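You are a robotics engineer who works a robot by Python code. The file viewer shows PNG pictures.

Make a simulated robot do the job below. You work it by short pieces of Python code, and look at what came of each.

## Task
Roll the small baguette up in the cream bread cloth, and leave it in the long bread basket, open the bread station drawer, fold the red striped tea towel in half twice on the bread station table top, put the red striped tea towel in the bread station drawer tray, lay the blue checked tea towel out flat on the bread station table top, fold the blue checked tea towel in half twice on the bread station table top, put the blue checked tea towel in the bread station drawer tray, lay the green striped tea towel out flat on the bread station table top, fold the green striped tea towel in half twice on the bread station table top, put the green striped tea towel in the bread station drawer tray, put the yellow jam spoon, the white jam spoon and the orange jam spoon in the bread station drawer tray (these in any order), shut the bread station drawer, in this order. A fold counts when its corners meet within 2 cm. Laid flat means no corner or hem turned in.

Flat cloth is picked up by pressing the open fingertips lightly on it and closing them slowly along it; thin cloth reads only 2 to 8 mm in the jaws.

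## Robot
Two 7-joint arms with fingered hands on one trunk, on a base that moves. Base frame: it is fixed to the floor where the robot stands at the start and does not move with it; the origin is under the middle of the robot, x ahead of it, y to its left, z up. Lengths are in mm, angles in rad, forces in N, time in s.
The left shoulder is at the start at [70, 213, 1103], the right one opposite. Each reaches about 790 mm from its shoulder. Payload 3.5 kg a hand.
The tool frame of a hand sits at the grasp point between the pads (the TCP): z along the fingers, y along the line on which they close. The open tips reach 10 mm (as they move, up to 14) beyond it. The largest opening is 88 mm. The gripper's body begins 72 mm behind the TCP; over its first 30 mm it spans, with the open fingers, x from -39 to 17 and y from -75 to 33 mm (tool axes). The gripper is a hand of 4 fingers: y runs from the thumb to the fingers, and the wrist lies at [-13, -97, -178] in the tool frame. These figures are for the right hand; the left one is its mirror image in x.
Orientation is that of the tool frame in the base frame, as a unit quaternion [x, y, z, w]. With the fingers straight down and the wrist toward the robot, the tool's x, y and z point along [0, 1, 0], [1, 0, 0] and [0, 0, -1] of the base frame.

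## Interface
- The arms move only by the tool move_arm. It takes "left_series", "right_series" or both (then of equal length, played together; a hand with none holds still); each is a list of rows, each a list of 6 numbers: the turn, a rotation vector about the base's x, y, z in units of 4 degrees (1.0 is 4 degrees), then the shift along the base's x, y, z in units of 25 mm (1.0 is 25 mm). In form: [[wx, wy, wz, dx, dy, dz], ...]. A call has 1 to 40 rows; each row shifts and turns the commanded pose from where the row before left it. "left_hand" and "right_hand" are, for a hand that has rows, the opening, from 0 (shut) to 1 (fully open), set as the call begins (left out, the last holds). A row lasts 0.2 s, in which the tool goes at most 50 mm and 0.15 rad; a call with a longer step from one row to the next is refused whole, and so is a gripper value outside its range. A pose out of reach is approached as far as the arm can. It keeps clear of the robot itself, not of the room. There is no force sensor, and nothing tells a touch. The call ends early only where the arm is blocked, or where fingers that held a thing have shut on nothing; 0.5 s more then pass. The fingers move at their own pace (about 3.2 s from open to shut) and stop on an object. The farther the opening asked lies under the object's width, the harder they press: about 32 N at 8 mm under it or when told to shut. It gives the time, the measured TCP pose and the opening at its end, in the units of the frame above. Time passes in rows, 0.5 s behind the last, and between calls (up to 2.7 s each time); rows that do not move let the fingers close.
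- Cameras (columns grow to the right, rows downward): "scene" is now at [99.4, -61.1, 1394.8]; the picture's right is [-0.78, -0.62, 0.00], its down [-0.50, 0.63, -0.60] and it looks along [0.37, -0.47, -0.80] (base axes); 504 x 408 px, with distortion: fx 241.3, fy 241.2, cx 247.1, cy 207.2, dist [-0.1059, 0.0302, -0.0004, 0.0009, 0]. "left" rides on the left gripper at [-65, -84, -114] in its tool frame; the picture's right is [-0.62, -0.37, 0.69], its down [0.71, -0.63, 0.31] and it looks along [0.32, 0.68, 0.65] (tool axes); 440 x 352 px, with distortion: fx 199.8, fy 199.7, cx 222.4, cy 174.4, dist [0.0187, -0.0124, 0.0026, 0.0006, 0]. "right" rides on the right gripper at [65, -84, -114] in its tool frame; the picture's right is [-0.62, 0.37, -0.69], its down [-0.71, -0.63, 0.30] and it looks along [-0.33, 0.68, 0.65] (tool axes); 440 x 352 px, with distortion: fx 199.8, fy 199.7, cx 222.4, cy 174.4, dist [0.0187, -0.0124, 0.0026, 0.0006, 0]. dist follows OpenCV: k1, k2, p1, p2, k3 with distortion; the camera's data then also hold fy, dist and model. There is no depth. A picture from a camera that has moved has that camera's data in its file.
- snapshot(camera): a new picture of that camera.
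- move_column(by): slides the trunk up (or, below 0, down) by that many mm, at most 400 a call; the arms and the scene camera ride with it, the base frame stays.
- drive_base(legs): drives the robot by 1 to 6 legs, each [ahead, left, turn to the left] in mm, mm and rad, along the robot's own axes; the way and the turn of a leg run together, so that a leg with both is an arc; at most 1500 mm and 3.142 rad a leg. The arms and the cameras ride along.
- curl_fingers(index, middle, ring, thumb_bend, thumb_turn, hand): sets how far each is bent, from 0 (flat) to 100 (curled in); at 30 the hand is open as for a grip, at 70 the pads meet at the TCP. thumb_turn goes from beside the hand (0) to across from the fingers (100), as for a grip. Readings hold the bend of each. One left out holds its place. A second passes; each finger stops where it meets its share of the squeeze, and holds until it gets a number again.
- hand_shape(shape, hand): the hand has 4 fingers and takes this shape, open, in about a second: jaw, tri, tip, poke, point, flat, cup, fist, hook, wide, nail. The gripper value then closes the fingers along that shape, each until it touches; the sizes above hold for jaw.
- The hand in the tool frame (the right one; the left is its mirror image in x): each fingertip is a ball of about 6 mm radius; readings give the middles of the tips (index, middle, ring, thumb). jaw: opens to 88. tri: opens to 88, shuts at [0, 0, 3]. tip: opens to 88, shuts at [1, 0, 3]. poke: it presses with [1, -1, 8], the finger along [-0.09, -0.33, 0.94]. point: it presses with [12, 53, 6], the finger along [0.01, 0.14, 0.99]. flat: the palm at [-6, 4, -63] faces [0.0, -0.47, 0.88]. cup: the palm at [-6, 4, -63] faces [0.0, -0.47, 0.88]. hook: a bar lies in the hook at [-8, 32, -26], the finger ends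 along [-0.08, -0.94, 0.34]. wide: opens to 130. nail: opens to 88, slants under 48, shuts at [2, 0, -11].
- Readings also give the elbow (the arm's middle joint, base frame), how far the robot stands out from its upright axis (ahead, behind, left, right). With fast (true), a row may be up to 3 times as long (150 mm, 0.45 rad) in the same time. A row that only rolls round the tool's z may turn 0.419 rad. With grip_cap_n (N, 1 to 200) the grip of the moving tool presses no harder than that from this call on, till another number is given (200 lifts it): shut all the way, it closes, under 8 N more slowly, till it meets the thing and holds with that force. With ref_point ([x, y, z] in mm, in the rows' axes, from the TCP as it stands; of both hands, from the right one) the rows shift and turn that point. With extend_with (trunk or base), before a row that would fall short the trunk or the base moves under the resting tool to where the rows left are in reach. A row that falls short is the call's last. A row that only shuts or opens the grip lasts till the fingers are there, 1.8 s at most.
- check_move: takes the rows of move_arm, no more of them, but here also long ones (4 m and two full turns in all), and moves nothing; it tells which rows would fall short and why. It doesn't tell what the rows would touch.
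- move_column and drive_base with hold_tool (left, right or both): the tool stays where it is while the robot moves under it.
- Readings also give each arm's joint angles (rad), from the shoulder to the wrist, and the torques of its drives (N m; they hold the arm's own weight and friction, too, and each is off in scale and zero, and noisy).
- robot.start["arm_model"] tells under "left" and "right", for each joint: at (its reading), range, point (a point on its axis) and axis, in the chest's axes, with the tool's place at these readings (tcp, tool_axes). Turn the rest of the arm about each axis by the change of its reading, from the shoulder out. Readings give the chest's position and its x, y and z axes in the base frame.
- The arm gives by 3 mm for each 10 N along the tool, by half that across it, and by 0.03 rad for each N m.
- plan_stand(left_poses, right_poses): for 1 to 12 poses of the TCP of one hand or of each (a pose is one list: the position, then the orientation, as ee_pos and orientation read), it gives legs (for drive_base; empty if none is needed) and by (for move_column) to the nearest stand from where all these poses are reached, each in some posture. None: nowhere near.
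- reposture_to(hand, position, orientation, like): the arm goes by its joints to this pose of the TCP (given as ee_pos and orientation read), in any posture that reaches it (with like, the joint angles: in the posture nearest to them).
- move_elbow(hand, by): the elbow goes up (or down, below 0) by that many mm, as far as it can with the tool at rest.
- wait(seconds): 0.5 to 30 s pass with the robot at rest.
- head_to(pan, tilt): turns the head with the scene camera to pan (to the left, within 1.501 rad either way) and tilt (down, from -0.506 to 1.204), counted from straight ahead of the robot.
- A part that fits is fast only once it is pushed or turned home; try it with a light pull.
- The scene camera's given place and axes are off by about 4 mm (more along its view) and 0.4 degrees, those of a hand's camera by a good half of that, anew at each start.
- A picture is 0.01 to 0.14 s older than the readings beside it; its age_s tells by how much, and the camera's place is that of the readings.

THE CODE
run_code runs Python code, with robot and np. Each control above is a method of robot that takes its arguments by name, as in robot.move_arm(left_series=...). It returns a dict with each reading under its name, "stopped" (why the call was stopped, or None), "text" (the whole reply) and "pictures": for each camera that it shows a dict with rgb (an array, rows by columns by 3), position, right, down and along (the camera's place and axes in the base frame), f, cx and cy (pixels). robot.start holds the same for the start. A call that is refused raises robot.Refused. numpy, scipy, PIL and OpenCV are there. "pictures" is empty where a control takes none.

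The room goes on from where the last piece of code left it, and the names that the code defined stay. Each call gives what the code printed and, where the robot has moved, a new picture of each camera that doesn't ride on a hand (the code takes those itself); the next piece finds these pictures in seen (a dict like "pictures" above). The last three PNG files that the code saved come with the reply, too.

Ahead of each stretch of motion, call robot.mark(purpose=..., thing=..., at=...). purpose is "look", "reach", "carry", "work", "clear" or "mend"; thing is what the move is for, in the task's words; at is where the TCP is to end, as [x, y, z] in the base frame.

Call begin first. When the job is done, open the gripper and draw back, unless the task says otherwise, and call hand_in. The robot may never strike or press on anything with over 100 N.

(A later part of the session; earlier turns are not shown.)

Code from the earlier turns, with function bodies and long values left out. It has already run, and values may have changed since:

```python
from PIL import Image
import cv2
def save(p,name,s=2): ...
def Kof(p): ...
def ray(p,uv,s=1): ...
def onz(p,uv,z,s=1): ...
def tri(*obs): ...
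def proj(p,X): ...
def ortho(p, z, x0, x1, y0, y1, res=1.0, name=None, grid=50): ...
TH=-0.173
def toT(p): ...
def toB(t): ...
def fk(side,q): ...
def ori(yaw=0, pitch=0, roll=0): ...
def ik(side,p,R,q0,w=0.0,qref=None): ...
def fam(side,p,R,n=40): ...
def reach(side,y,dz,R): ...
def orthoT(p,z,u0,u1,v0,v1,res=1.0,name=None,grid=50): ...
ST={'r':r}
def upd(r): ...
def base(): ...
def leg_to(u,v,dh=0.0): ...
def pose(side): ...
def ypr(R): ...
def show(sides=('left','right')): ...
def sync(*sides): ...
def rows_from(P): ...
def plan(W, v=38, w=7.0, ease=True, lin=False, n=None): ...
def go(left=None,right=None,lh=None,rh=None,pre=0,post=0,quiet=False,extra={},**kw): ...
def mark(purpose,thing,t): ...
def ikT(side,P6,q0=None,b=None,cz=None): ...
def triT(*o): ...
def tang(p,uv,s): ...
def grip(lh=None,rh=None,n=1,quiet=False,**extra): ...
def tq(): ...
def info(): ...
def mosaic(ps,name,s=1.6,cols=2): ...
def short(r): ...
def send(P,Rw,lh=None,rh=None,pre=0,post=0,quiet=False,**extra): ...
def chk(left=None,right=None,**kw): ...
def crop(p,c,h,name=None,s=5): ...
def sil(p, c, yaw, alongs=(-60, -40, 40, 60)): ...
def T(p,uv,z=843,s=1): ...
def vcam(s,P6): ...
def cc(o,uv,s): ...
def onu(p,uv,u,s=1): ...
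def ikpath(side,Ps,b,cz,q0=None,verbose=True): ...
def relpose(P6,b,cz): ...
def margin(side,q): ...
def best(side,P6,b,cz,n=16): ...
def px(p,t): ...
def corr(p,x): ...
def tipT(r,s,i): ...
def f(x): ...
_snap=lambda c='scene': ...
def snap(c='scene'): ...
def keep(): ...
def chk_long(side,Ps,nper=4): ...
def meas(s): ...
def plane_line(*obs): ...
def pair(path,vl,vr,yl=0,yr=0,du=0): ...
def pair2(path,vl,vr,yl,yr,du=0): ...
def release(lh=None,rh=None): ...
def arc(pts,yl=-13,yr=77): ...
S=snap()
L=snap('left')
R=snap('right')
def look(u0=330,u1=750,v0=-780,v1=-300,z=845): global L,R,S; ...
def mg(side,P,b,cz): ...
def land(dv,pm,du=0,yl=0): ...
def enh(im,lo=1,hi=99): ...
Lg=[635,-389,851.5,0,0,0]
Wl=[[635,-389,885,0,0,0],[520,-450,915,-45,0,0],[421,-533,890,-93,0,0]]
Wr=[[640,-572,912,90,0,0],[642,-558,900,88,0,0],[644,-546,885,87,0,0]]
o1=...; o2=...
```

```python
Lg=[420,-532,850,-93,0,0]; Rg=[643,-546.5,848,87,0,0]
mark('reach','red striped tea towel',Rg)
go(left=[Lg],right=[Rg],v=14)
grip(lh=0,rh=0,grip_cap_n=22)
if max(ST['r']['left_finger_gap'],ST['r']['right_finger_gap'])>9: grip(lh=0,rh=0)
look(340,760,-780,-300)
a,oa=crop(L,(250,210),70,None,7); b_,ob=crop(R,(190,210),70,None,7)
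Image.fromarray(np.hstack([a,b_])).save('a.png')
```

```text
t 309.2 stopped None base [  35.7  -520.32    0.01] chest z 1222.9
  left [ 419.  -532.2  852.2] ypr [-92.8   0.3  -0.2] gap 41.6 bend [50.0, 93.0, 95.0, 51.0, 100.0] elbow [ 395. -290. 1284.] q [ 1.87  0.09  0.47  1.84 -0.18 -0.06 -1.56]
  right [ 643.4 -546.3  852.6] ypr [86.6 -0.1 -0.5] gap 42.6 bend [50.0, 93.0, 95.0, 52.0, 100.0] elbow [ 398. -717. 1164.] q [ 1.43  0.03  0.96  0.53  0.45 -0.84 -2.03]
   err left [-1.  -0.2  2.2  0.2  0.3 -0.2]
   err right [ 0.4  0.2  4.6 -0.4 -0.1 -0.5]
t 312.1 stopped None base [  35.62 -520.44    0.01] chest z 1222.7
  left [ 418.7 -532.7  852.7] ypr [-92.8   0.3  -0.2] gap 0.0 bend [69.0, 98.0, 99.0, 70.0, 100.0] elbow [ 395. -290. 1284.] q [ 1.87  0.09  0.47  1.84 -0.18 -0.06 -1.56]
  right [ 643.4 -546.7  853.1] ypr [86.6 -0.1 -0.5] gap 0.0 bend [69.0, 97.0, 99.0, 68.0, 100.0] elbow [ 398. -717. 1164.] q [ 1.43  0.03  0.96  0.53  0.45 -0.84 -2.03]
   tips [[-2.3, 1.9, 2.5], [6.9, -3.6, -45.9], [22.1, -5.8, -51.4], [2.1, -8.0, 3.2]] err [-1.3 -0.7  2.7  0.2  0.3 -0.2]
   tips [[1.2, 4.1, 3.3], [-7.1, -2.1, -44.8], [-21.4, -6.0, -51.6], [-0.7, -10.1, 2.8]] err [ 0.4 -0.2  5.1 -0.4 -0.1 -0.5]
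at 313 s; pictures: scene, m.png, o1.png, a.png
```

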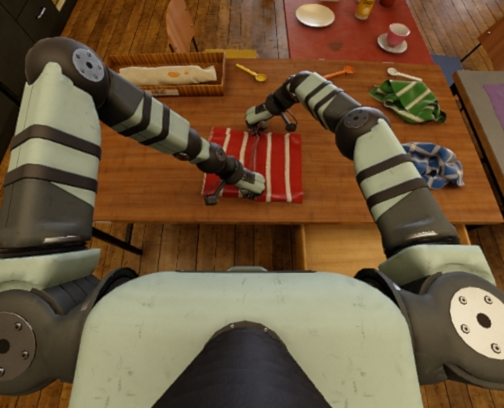

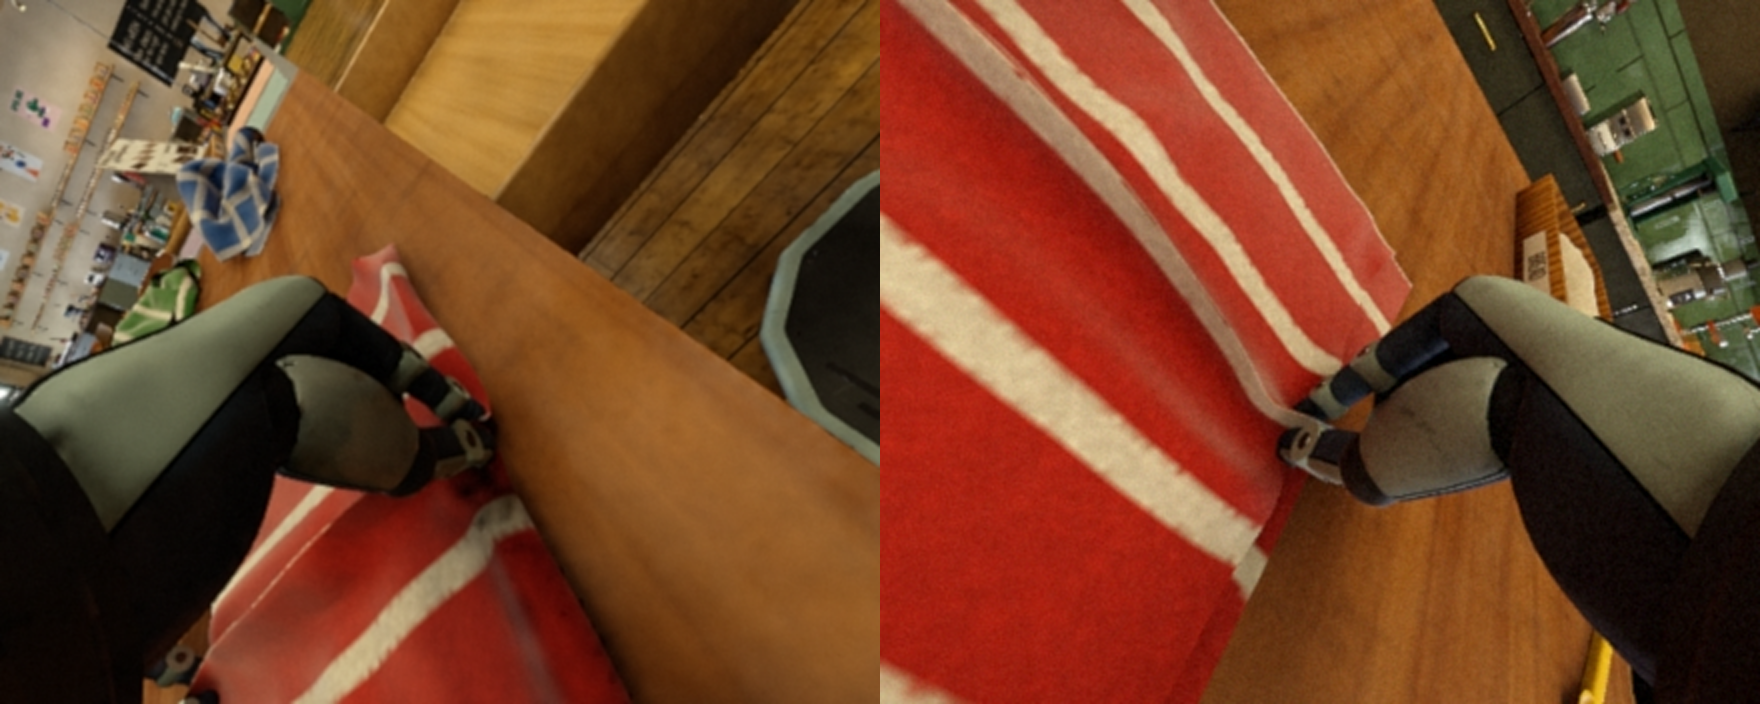

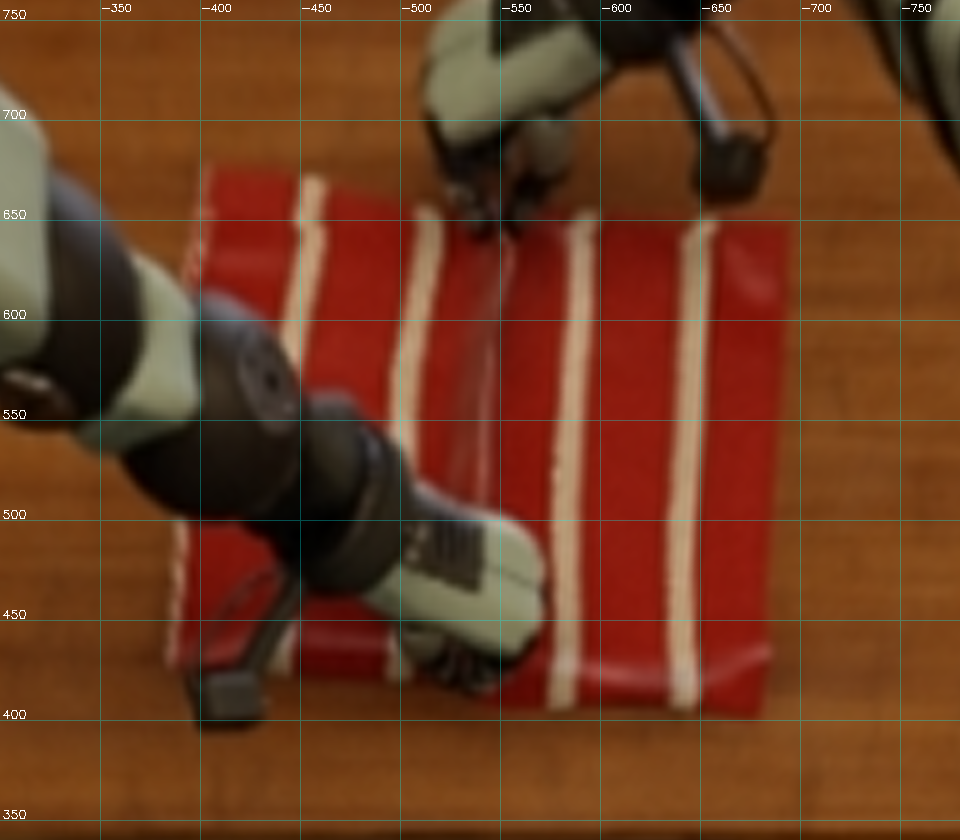

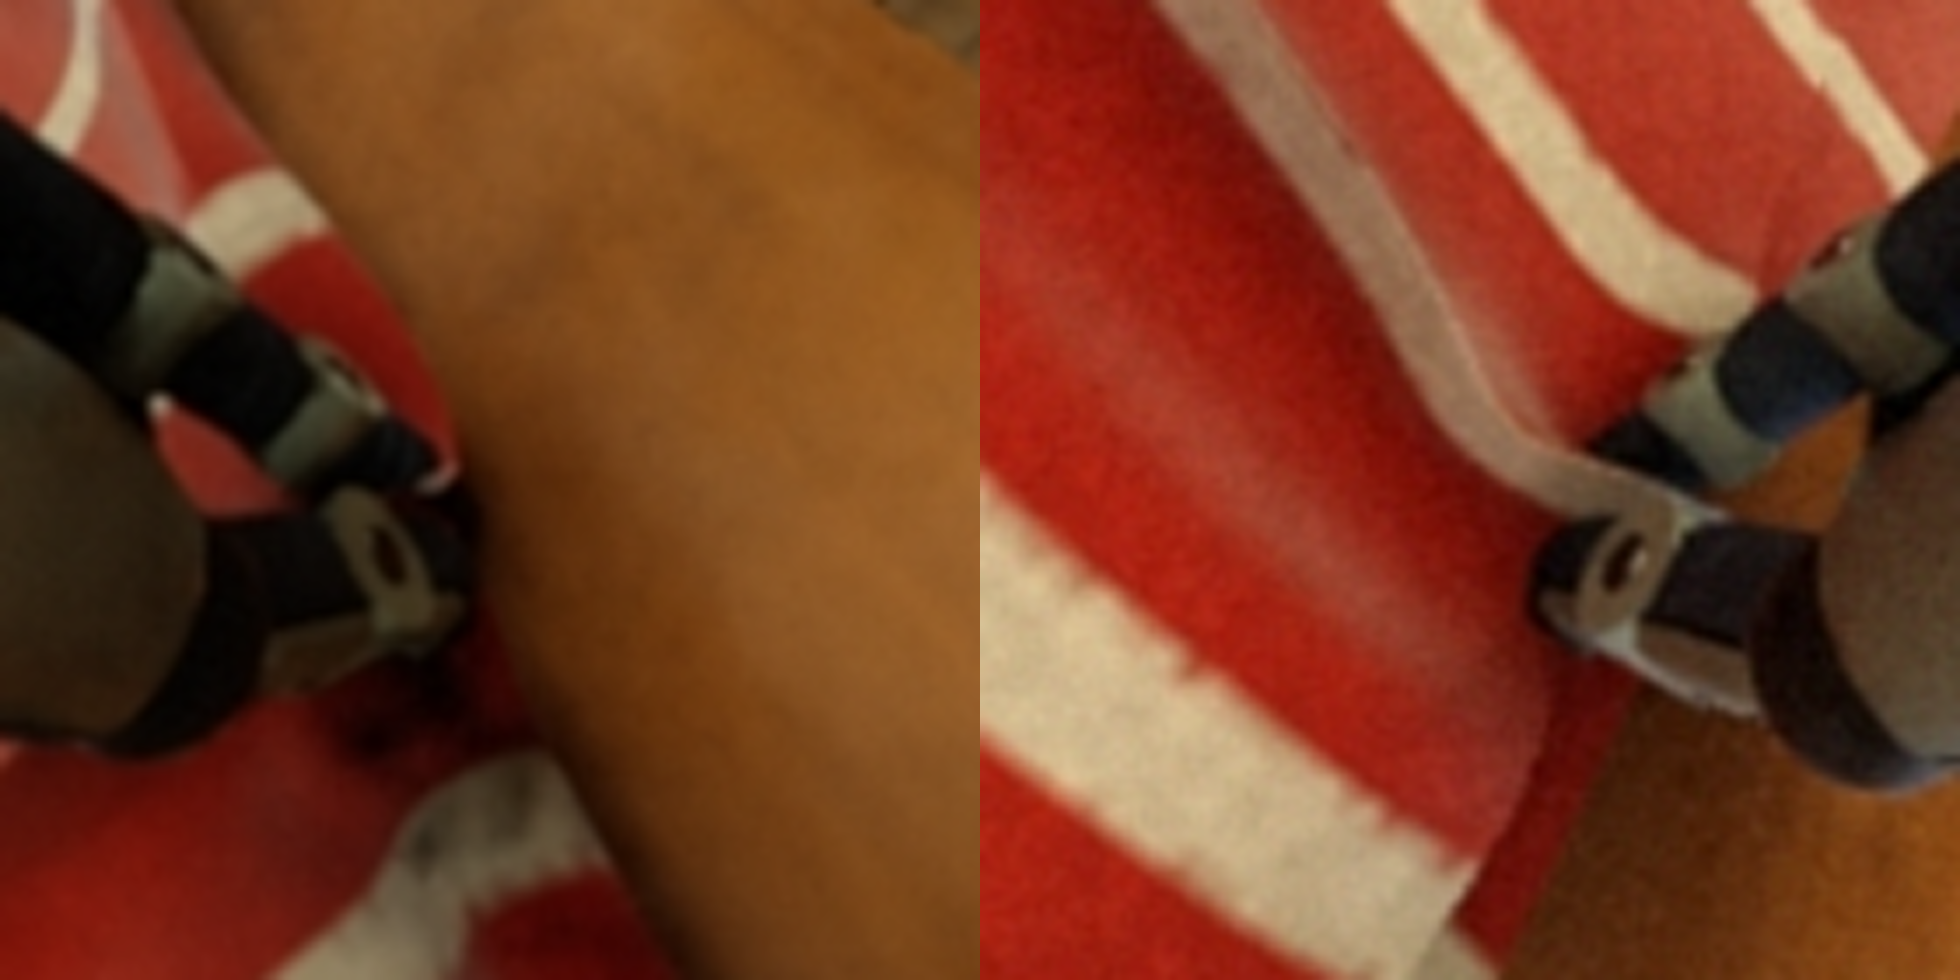

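```python
Wl=[[419,-531,900,-92,0,0],[419,-525,1032,-90,0,0]]; Wr=[[644,-543,900,88,0,0],[646,-525,1032,90,0,0]]
if chk(left=Wl,right=Wr,v=22):
    mark('work','red striped tea towel',Wr[-1])
    go(left=Wl,right=Wr,v=22,post=2)
    look(340,760,-780,-300)
    c,oc=crop(S,(255,150),80,'c.png',7)
```

```text
10 rows: every row is in reach
t 315.3 stopped None base [  35.7  -520.32    0.01] chest z 1223.1
  left [ 418.8 -524.6 1033.2] ypr [-90.    0.1   0. ] gap 0.0 bend [70.0, 100.0, 100.0, 70.0, 100.0] elbow [ 317. -252. 1424.] q [ 2.41  0.24  0.58  2.1  -0.09 -0.27 -1.27]
  right [ 645.8 -525.4 1033.3] ypr [89.5 -0.   0.1] gap 0.0 bend [69.0, 100.0, 100.0, 68.0, 100.0] elbow [ 400. -729. 1280.] q [ 1.81  0.08  1.03  0.75  0.68 -0.95 -1.97]
   err left [-0.2  0.4  1.2  0.   0.1  0. ]
   err right [-0.2 -0.4  1.3 -0.5 -0.   0.1]
at 317 s; pictures: scene, m.png, o1.png, c.png
```

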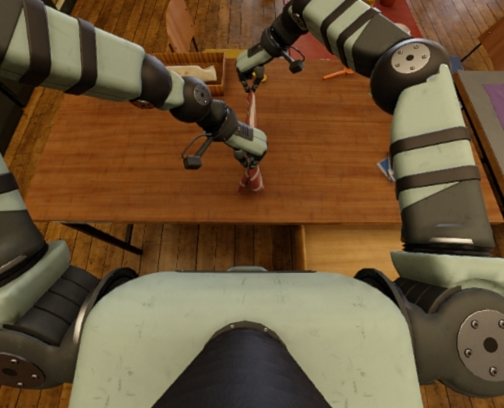

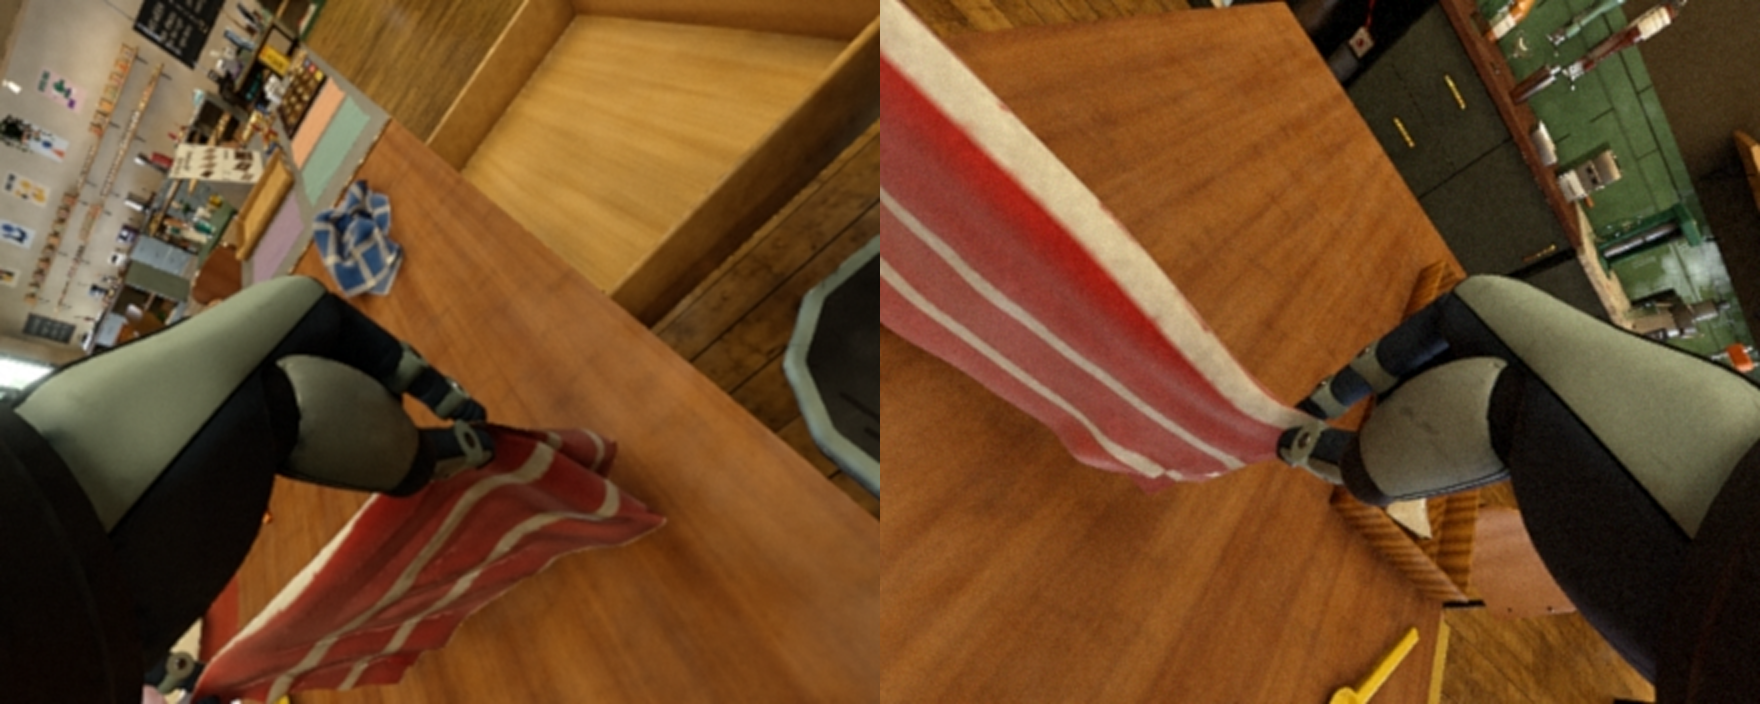

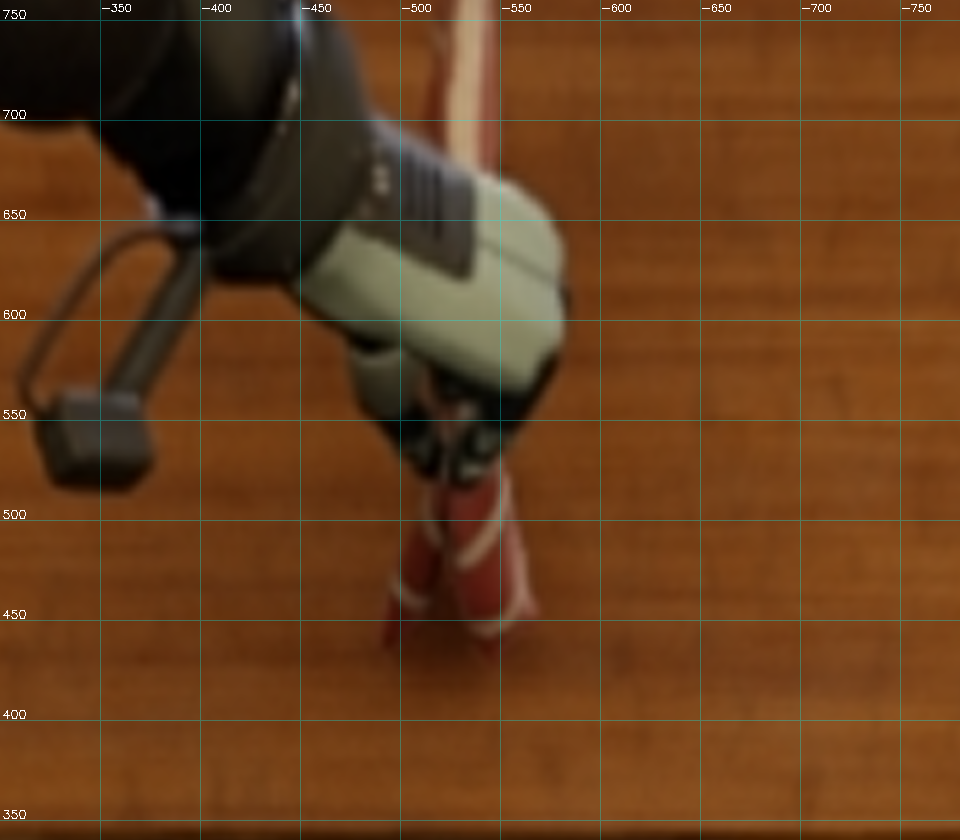

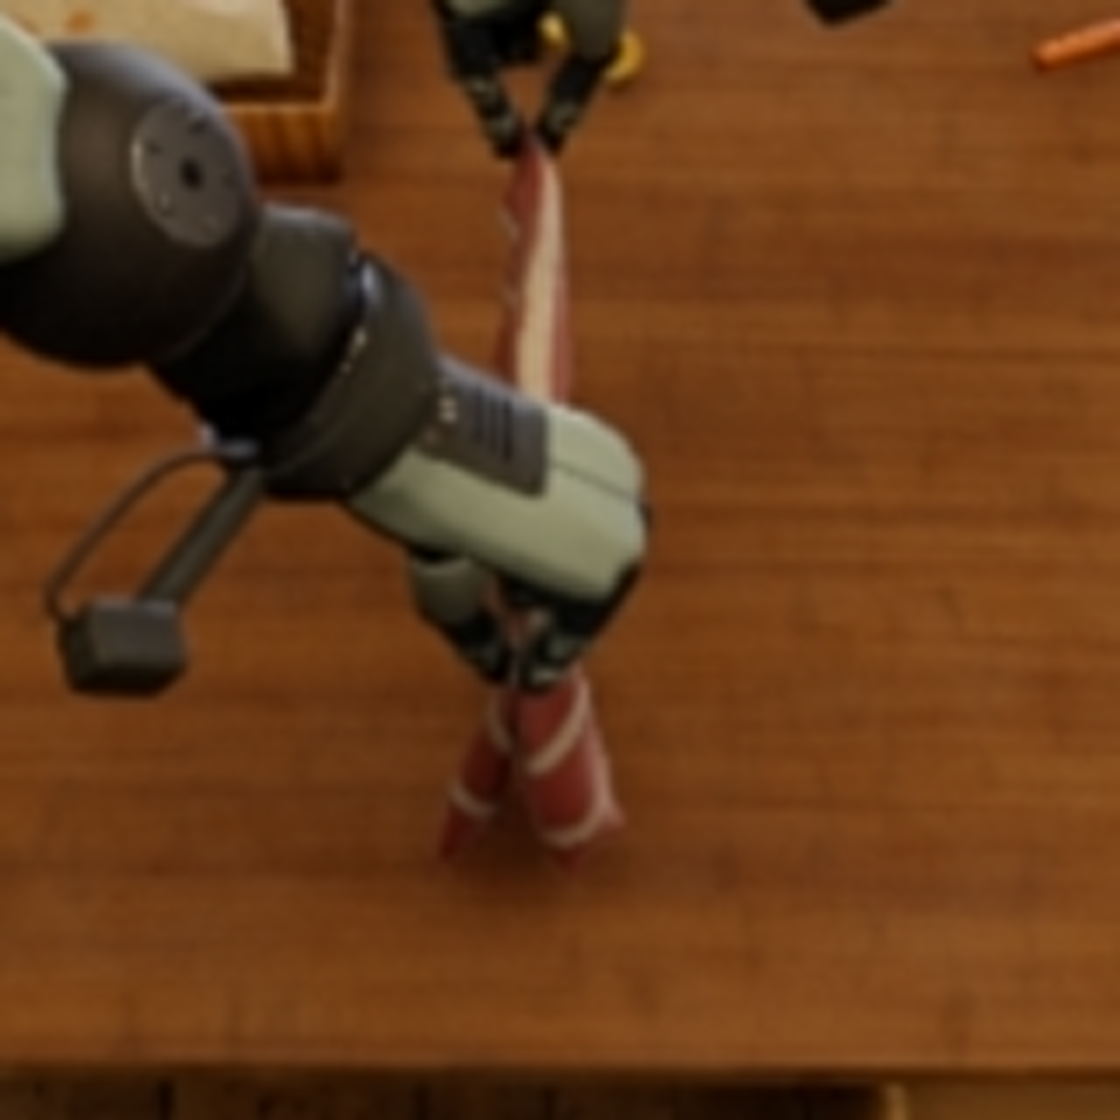

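```python
a,oa=crop(L,(170,310),60,None,8); b_,ob=crop(R,(135,220),60,None,8)
a=np.pad(a,((0,b_.shape[0]-a.shape[0]),(0,0),(0,0)))
Image.fromarray(np.hstack([a,b_])).save('a.png'); print(oa,ob)
def onv(p,uv,v,s=1):
    a=T(p,uv,843,s); c=toT(np.array(p['position'])); t=(v-c[1])/(a[1]-c[1]); return (c+t*(a-c)).round(1)
def side_view(p,v,u0,u1,z0,z1,res=0.4):
    us=np.arange(u0,u1,res); zs=np.arange(z1,z0,-res); U,Z=np.meshgrid(us,zs)
    P=np.stack([U.ravel(),np.full(U.size,v),Z.ravel()],1)
    c,s=np.cos(TH),np.sin(TH); Pb=P@np.array([[c,s,0],[-s,c,0],[0,0,1]])
    assert np.allclose(Pb[0],toB(P[0]),atol=1e-3)
    Q=Pb-np.array(p['position']); a=Q@p['along']; x=Q@p['right']/a; y=Q@p['down']/a
    k1,k2,p1,p2,k3=p['dist']; r2=x*x+y*y; rad=1+k1*r2+k2*r2*r2
    mu=(x*rad+2*p1*x*y+p2*(r2+2*x*x))*p['f']+p['cx']; mv=(y*rad+p1*(r2+2*y*y)+2*p2*x*y)*p['fy']+p['cy']; mu[(a<=0)|(r2>3.5)]=-10
    im=np.ascontiguousarray(cv2.remap(p['rgb'],mu.reshape(U.shape).astype(np.float32),mv.reshape(U.shape).astype(np.float32),cv2.INTER_CUBIC))
    for u in np.arange(np.ceil(u0/50)*50,u1,50): c_=int((u-u0)/res); cv2.line(im,(c_,0),(c_,im.shape[0]),(0,200,200),1); cv2.putText(im,str(int(u)),(c_+1,11),0,0.4,(255,255,255),1)
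    for z in np.arange(np.ceil(z0/50)*50,z1,50): r_=int((z1-z)/res); cv2.line(im,(0,r_),(im.shape[1],r_),(0,200,200),1); cv2.putText(im,str(int(z)),(2,r_-2),0,0.4,(255,255,255),1)
    return im
Image.fromarray(np.vstack([side_view(L,-518,380,700,840,1060),side_view(R,-532,380,700,840,1060)])).save('b.png')
```

```text
(110, 250) (75, 160)
at 317 s; pictures: a.png, b.png
```

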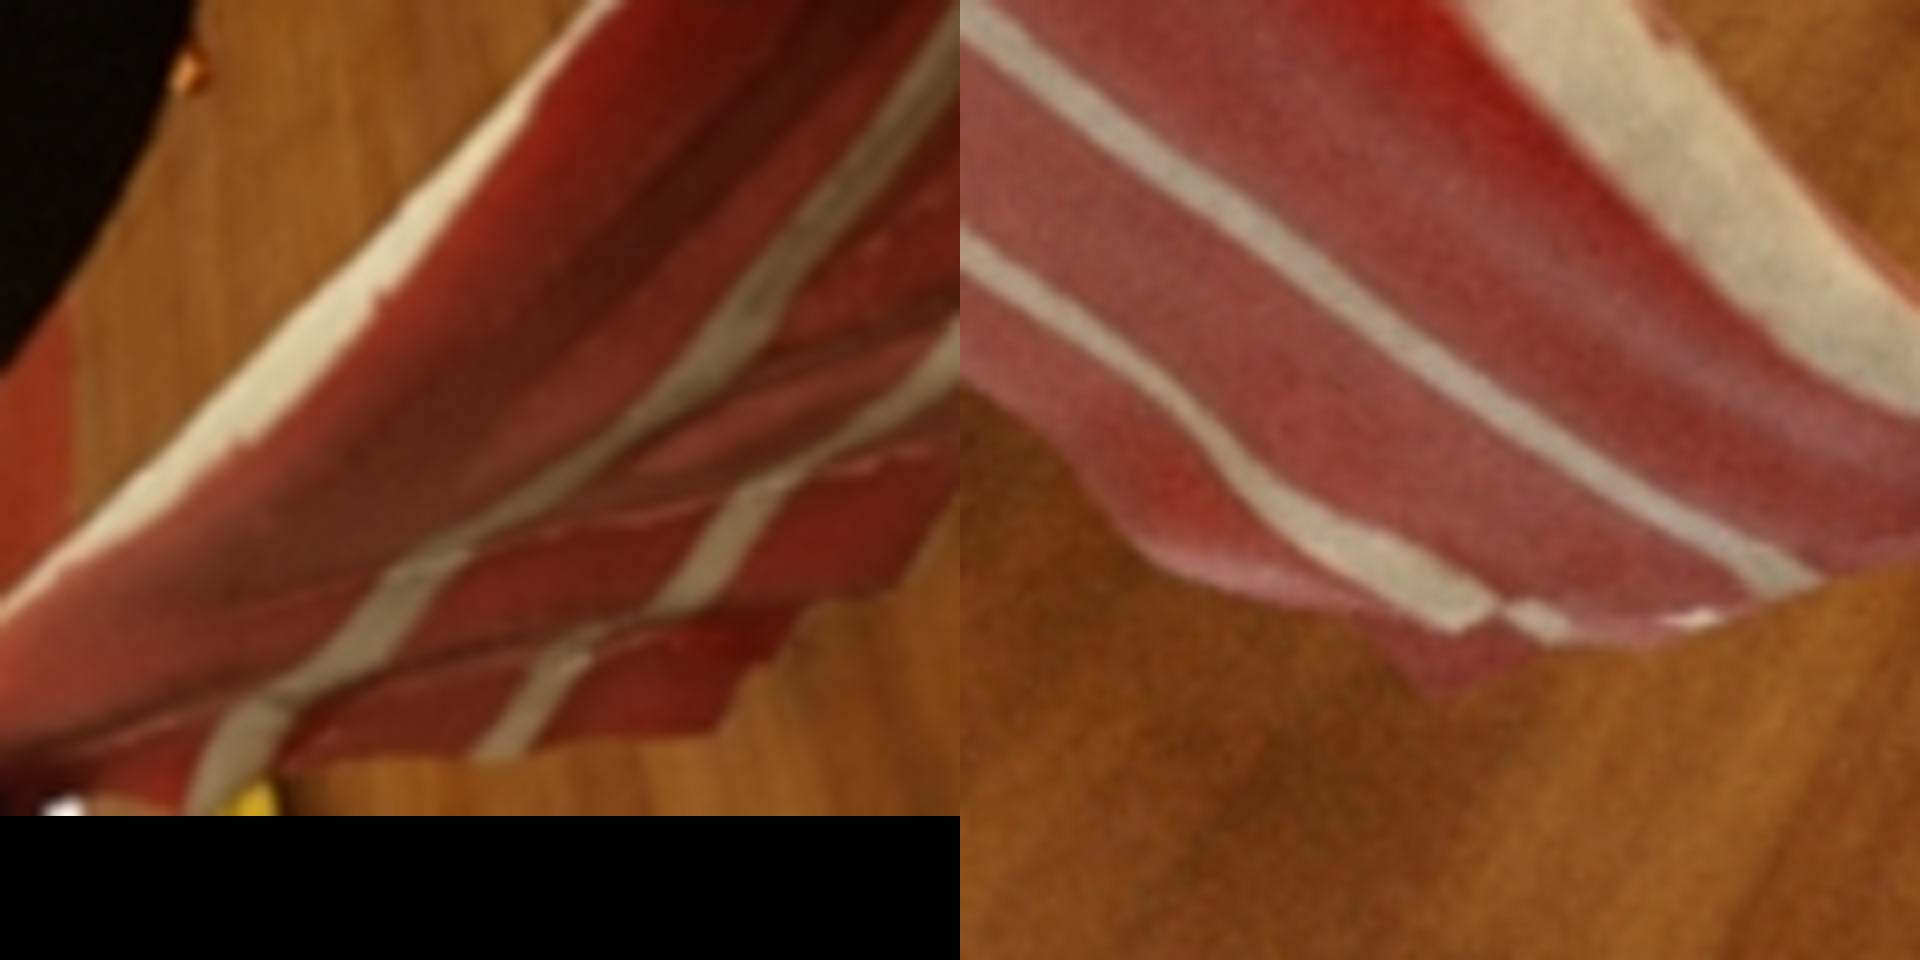

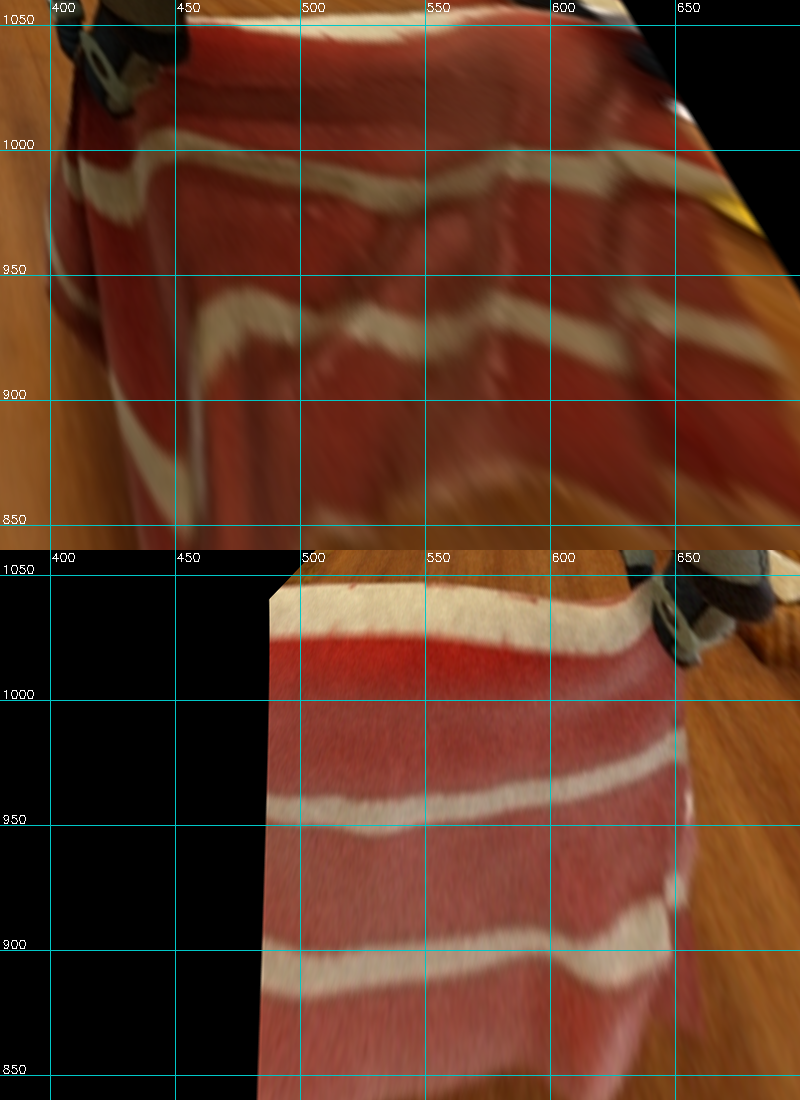

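```python
def path2(path,ul,ur):
    return dict(left=[[ul,v,z,-90,-p,0] for v,z,p in path],right=[[ur,v,z,90,p,0] for v,z,p in path])
W=path2([(-520,1016,0),(-545,997,1),(-612,950,5),(-676,893,10),(-703,868,12)],418,647)
if chk(v=20,**W):
    mark('work','red striped tea towel',W['right'][-1])
    go(v=20,**W)
    look(340,760,-800,-400)
```

```text
14 rows: every row is in reach
t 323.9 stopped None base [  35.7  -520.32    0.01] chest z 1222.3
  left [ 417.5 -704.3  868.8] ypr [-89.9 -12.    0.2] gap 0.0 bend [73.0, 96.0, 98.0, 73.0, 100.0] elbow [ 372. -435. 1259.] q [ 1.78 -0.38  0.86  1.36  0.39 -0.21 -1.23]
  right [ 648.6 -705.2  868.4] ypr [89.8 12.1 -0.1] gap 0.0 bend [69.0, 100.0, 100.0, 68.0, 100.0] elbow [ 384. -783. 1127.] q [ 1.3   0.25  0.92  0.2   0.12 -1.38 -2.05]
   err left [-0.5 -1.3  0.8  0.1 -0.   0.2]
   err right [ 1.6 -2.2  0.4 -0.2  0.1 -0.1]
at 324 s; pictures: scene, m.png, o1.png
```

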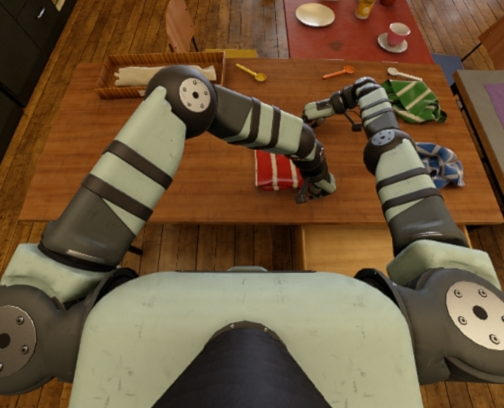

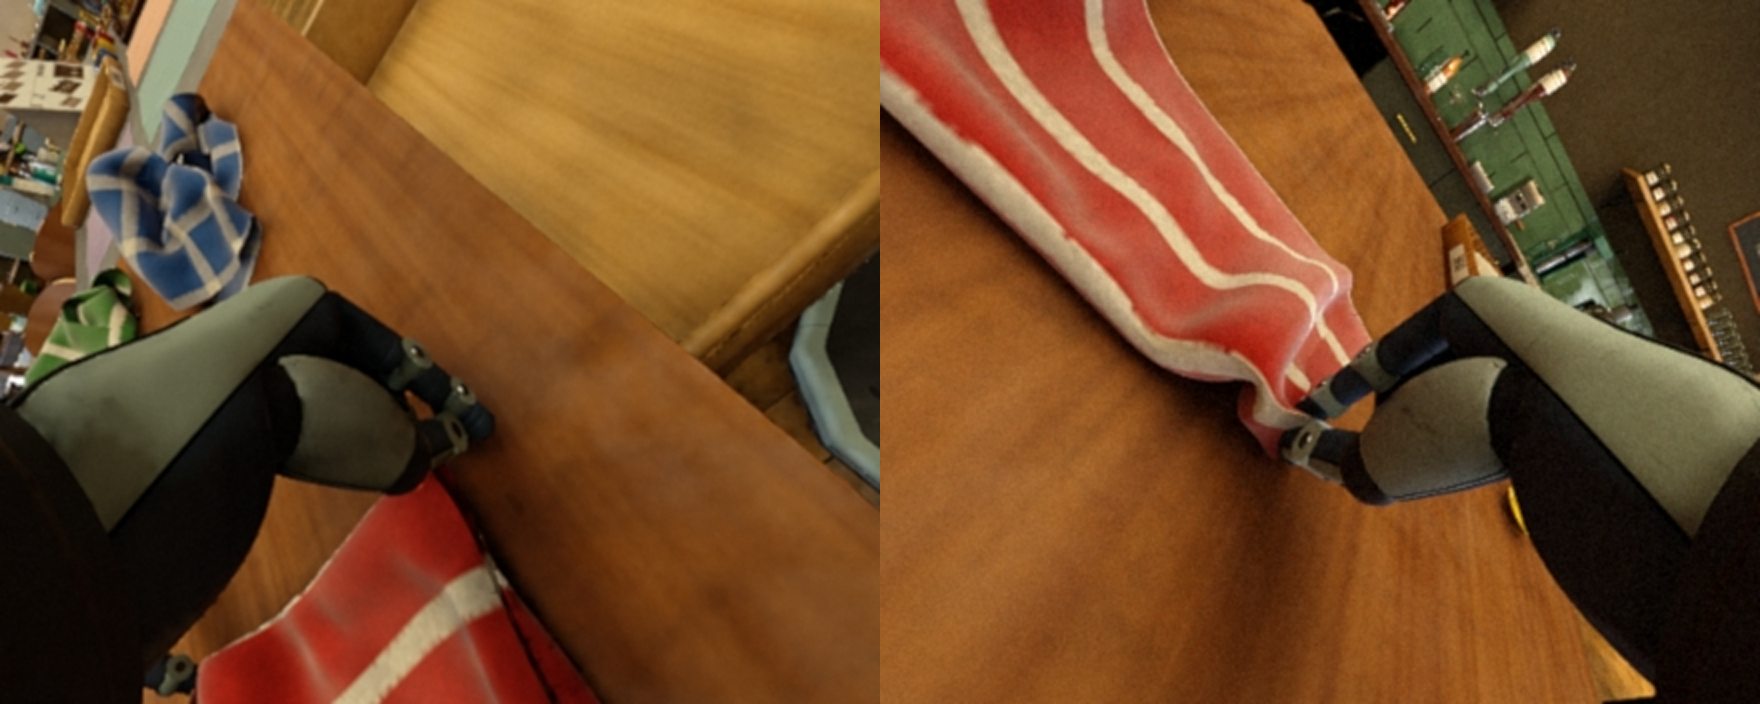

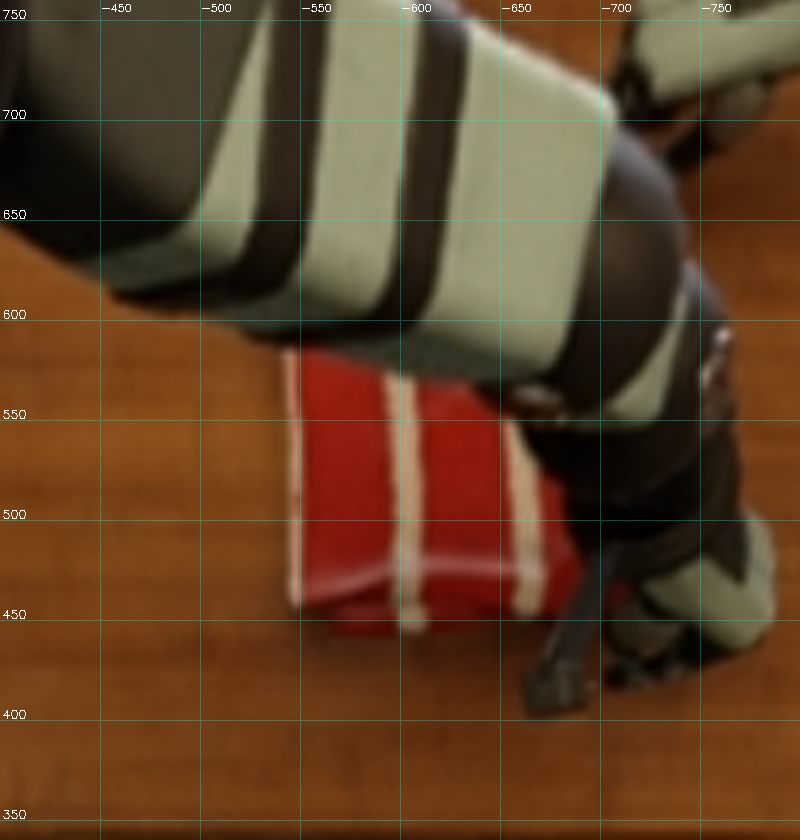

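```python
Wl=[[410,-690,915,-90,-6,0],[430,-560,945,-80,0,0],[470,-440,930,-70,0,0]]
if chk(left=Wl):
    mark('clear','red striped tea towel',Wl[-1])
    go(left=Wl,lh=0.5)
    look(380,760,-800,-450)
    c,oc=crop(S,(280,160),50,'c.png',11)
```

```text
10 rows: every row is in reach
t 326.5 stopped None base [  35.6  -520.34    0.01] chest z 1222.6
  left [ 469.3 -440.   931.4] ypr [-70.1   0.1  -0.4] gap 44.1 bend [50.0, 93.0, 95.0, 50.0, 100.0] elbow [ 344. -153. 1311.] q [ 2.01  0.6   0.68  2.03  0.21 -0.02 -1.48]
   err left [-0.7  0.   1.4 -0.1  0.1 -0.4]
at 327 s; pictures: scene, m.png, o1.png, c.png
```

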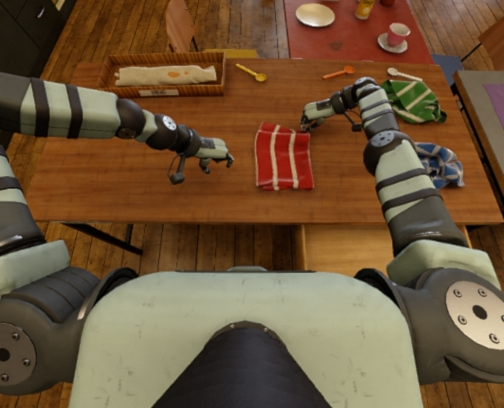

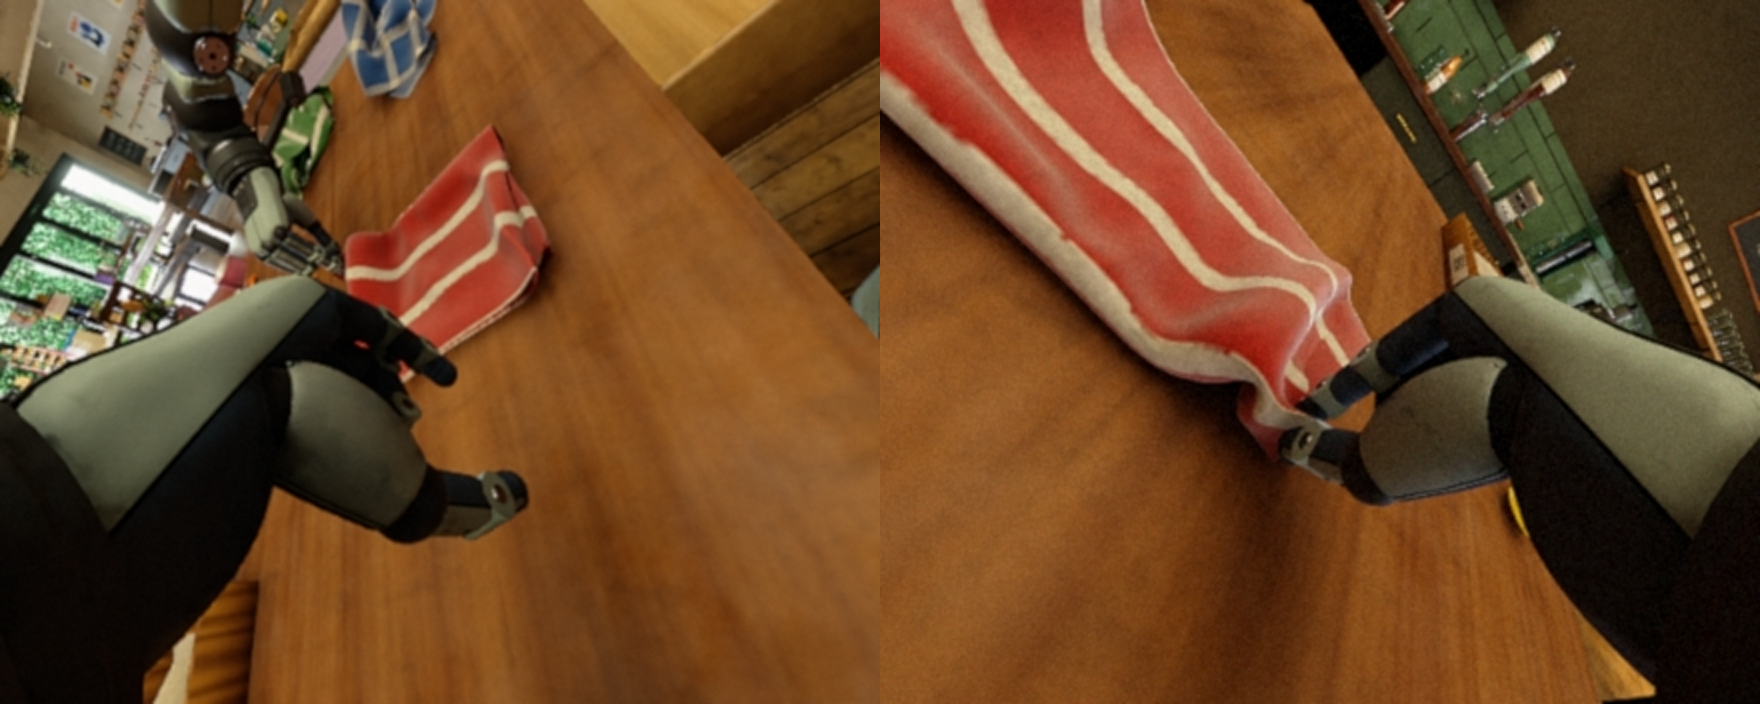

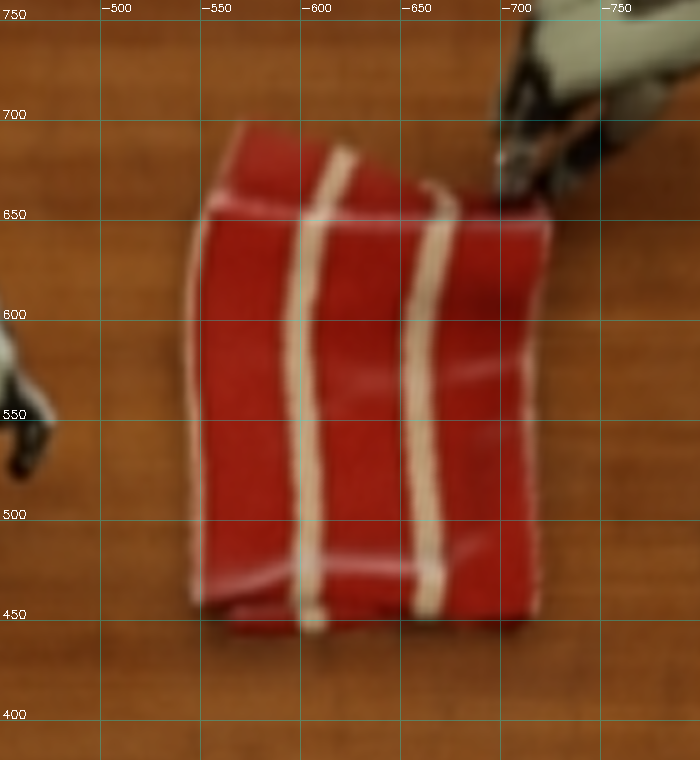

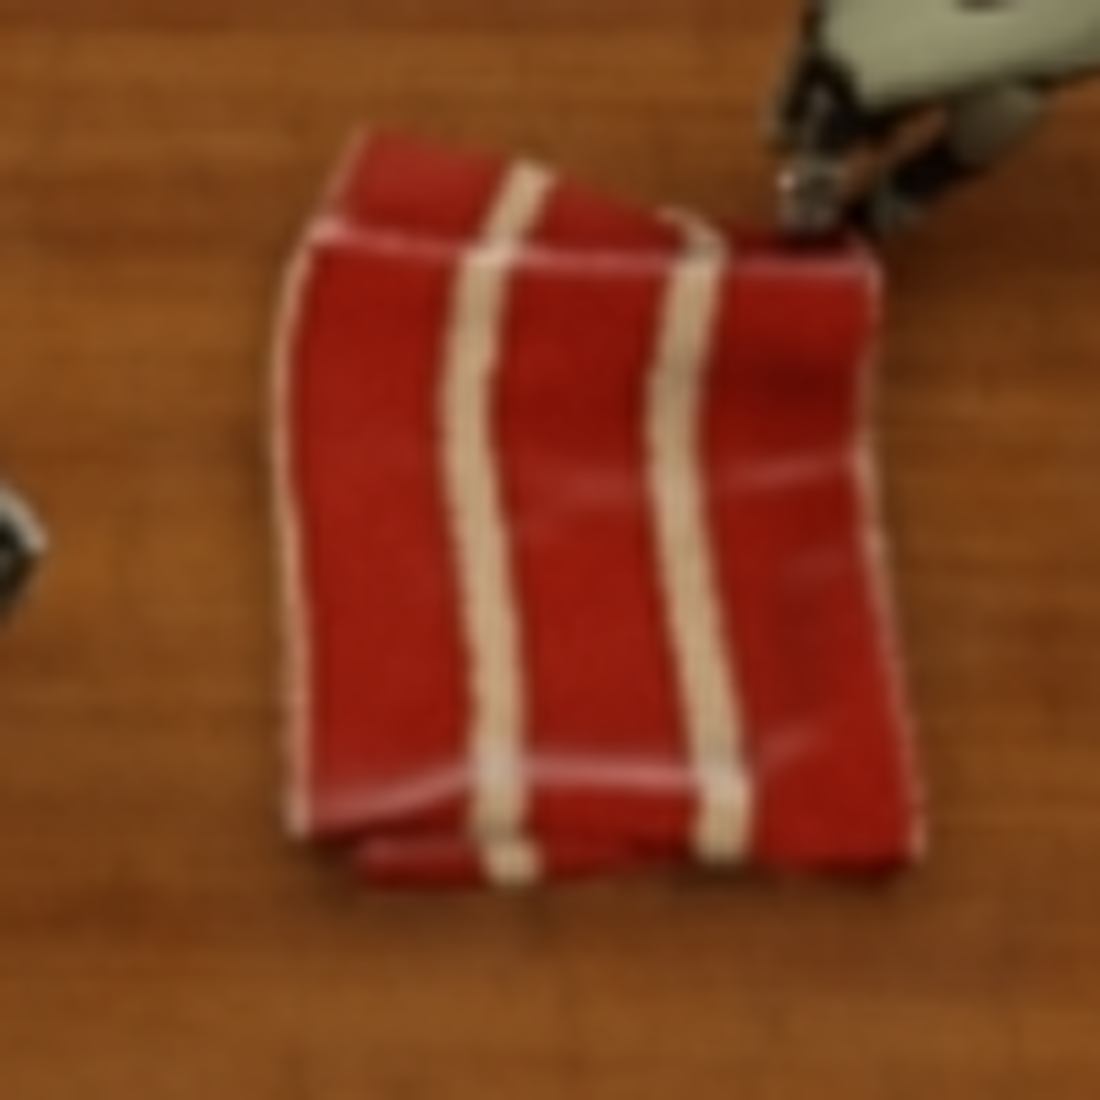

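```python
mark('mend','red striped tea towel',[686,-705,868])
upd(robot.drive_base(legs=[leg_to(35.6+38,-520.3,0.012)])); sync(); show()
look(380,760,-800,-450)
c,oc=crop(S,(280,170),50,'c.png',11)
```

```text
t 328.1 stopped None base [  73.2  -520.57    0.  ] chest z 1222.8
  left [ 507.2 -439.5  930.3] ypr [-70.1   0.1  -0.4] gap 44.1 bend [50.0, 93.0, 95.0, 50.0, 100.0] elbow [ 381. -154. 1311.] q [ 2.01  0.6   0.68  2.03  0.21 -0.02 -1.48]
  right [ 686.4 -703.7  867.8] ypr [89.7 12.2  0. ] gap 0.0 bend [69.0, 100.0, 100.0, 68.0, 100.0] elbow [ 421. -783. 1125.] q [ 1.29  0.26  0.91  0.2   0.07 -1.38 -2.01]
at 328 s; pictures: scene, m.png, o1.png, c.png
```

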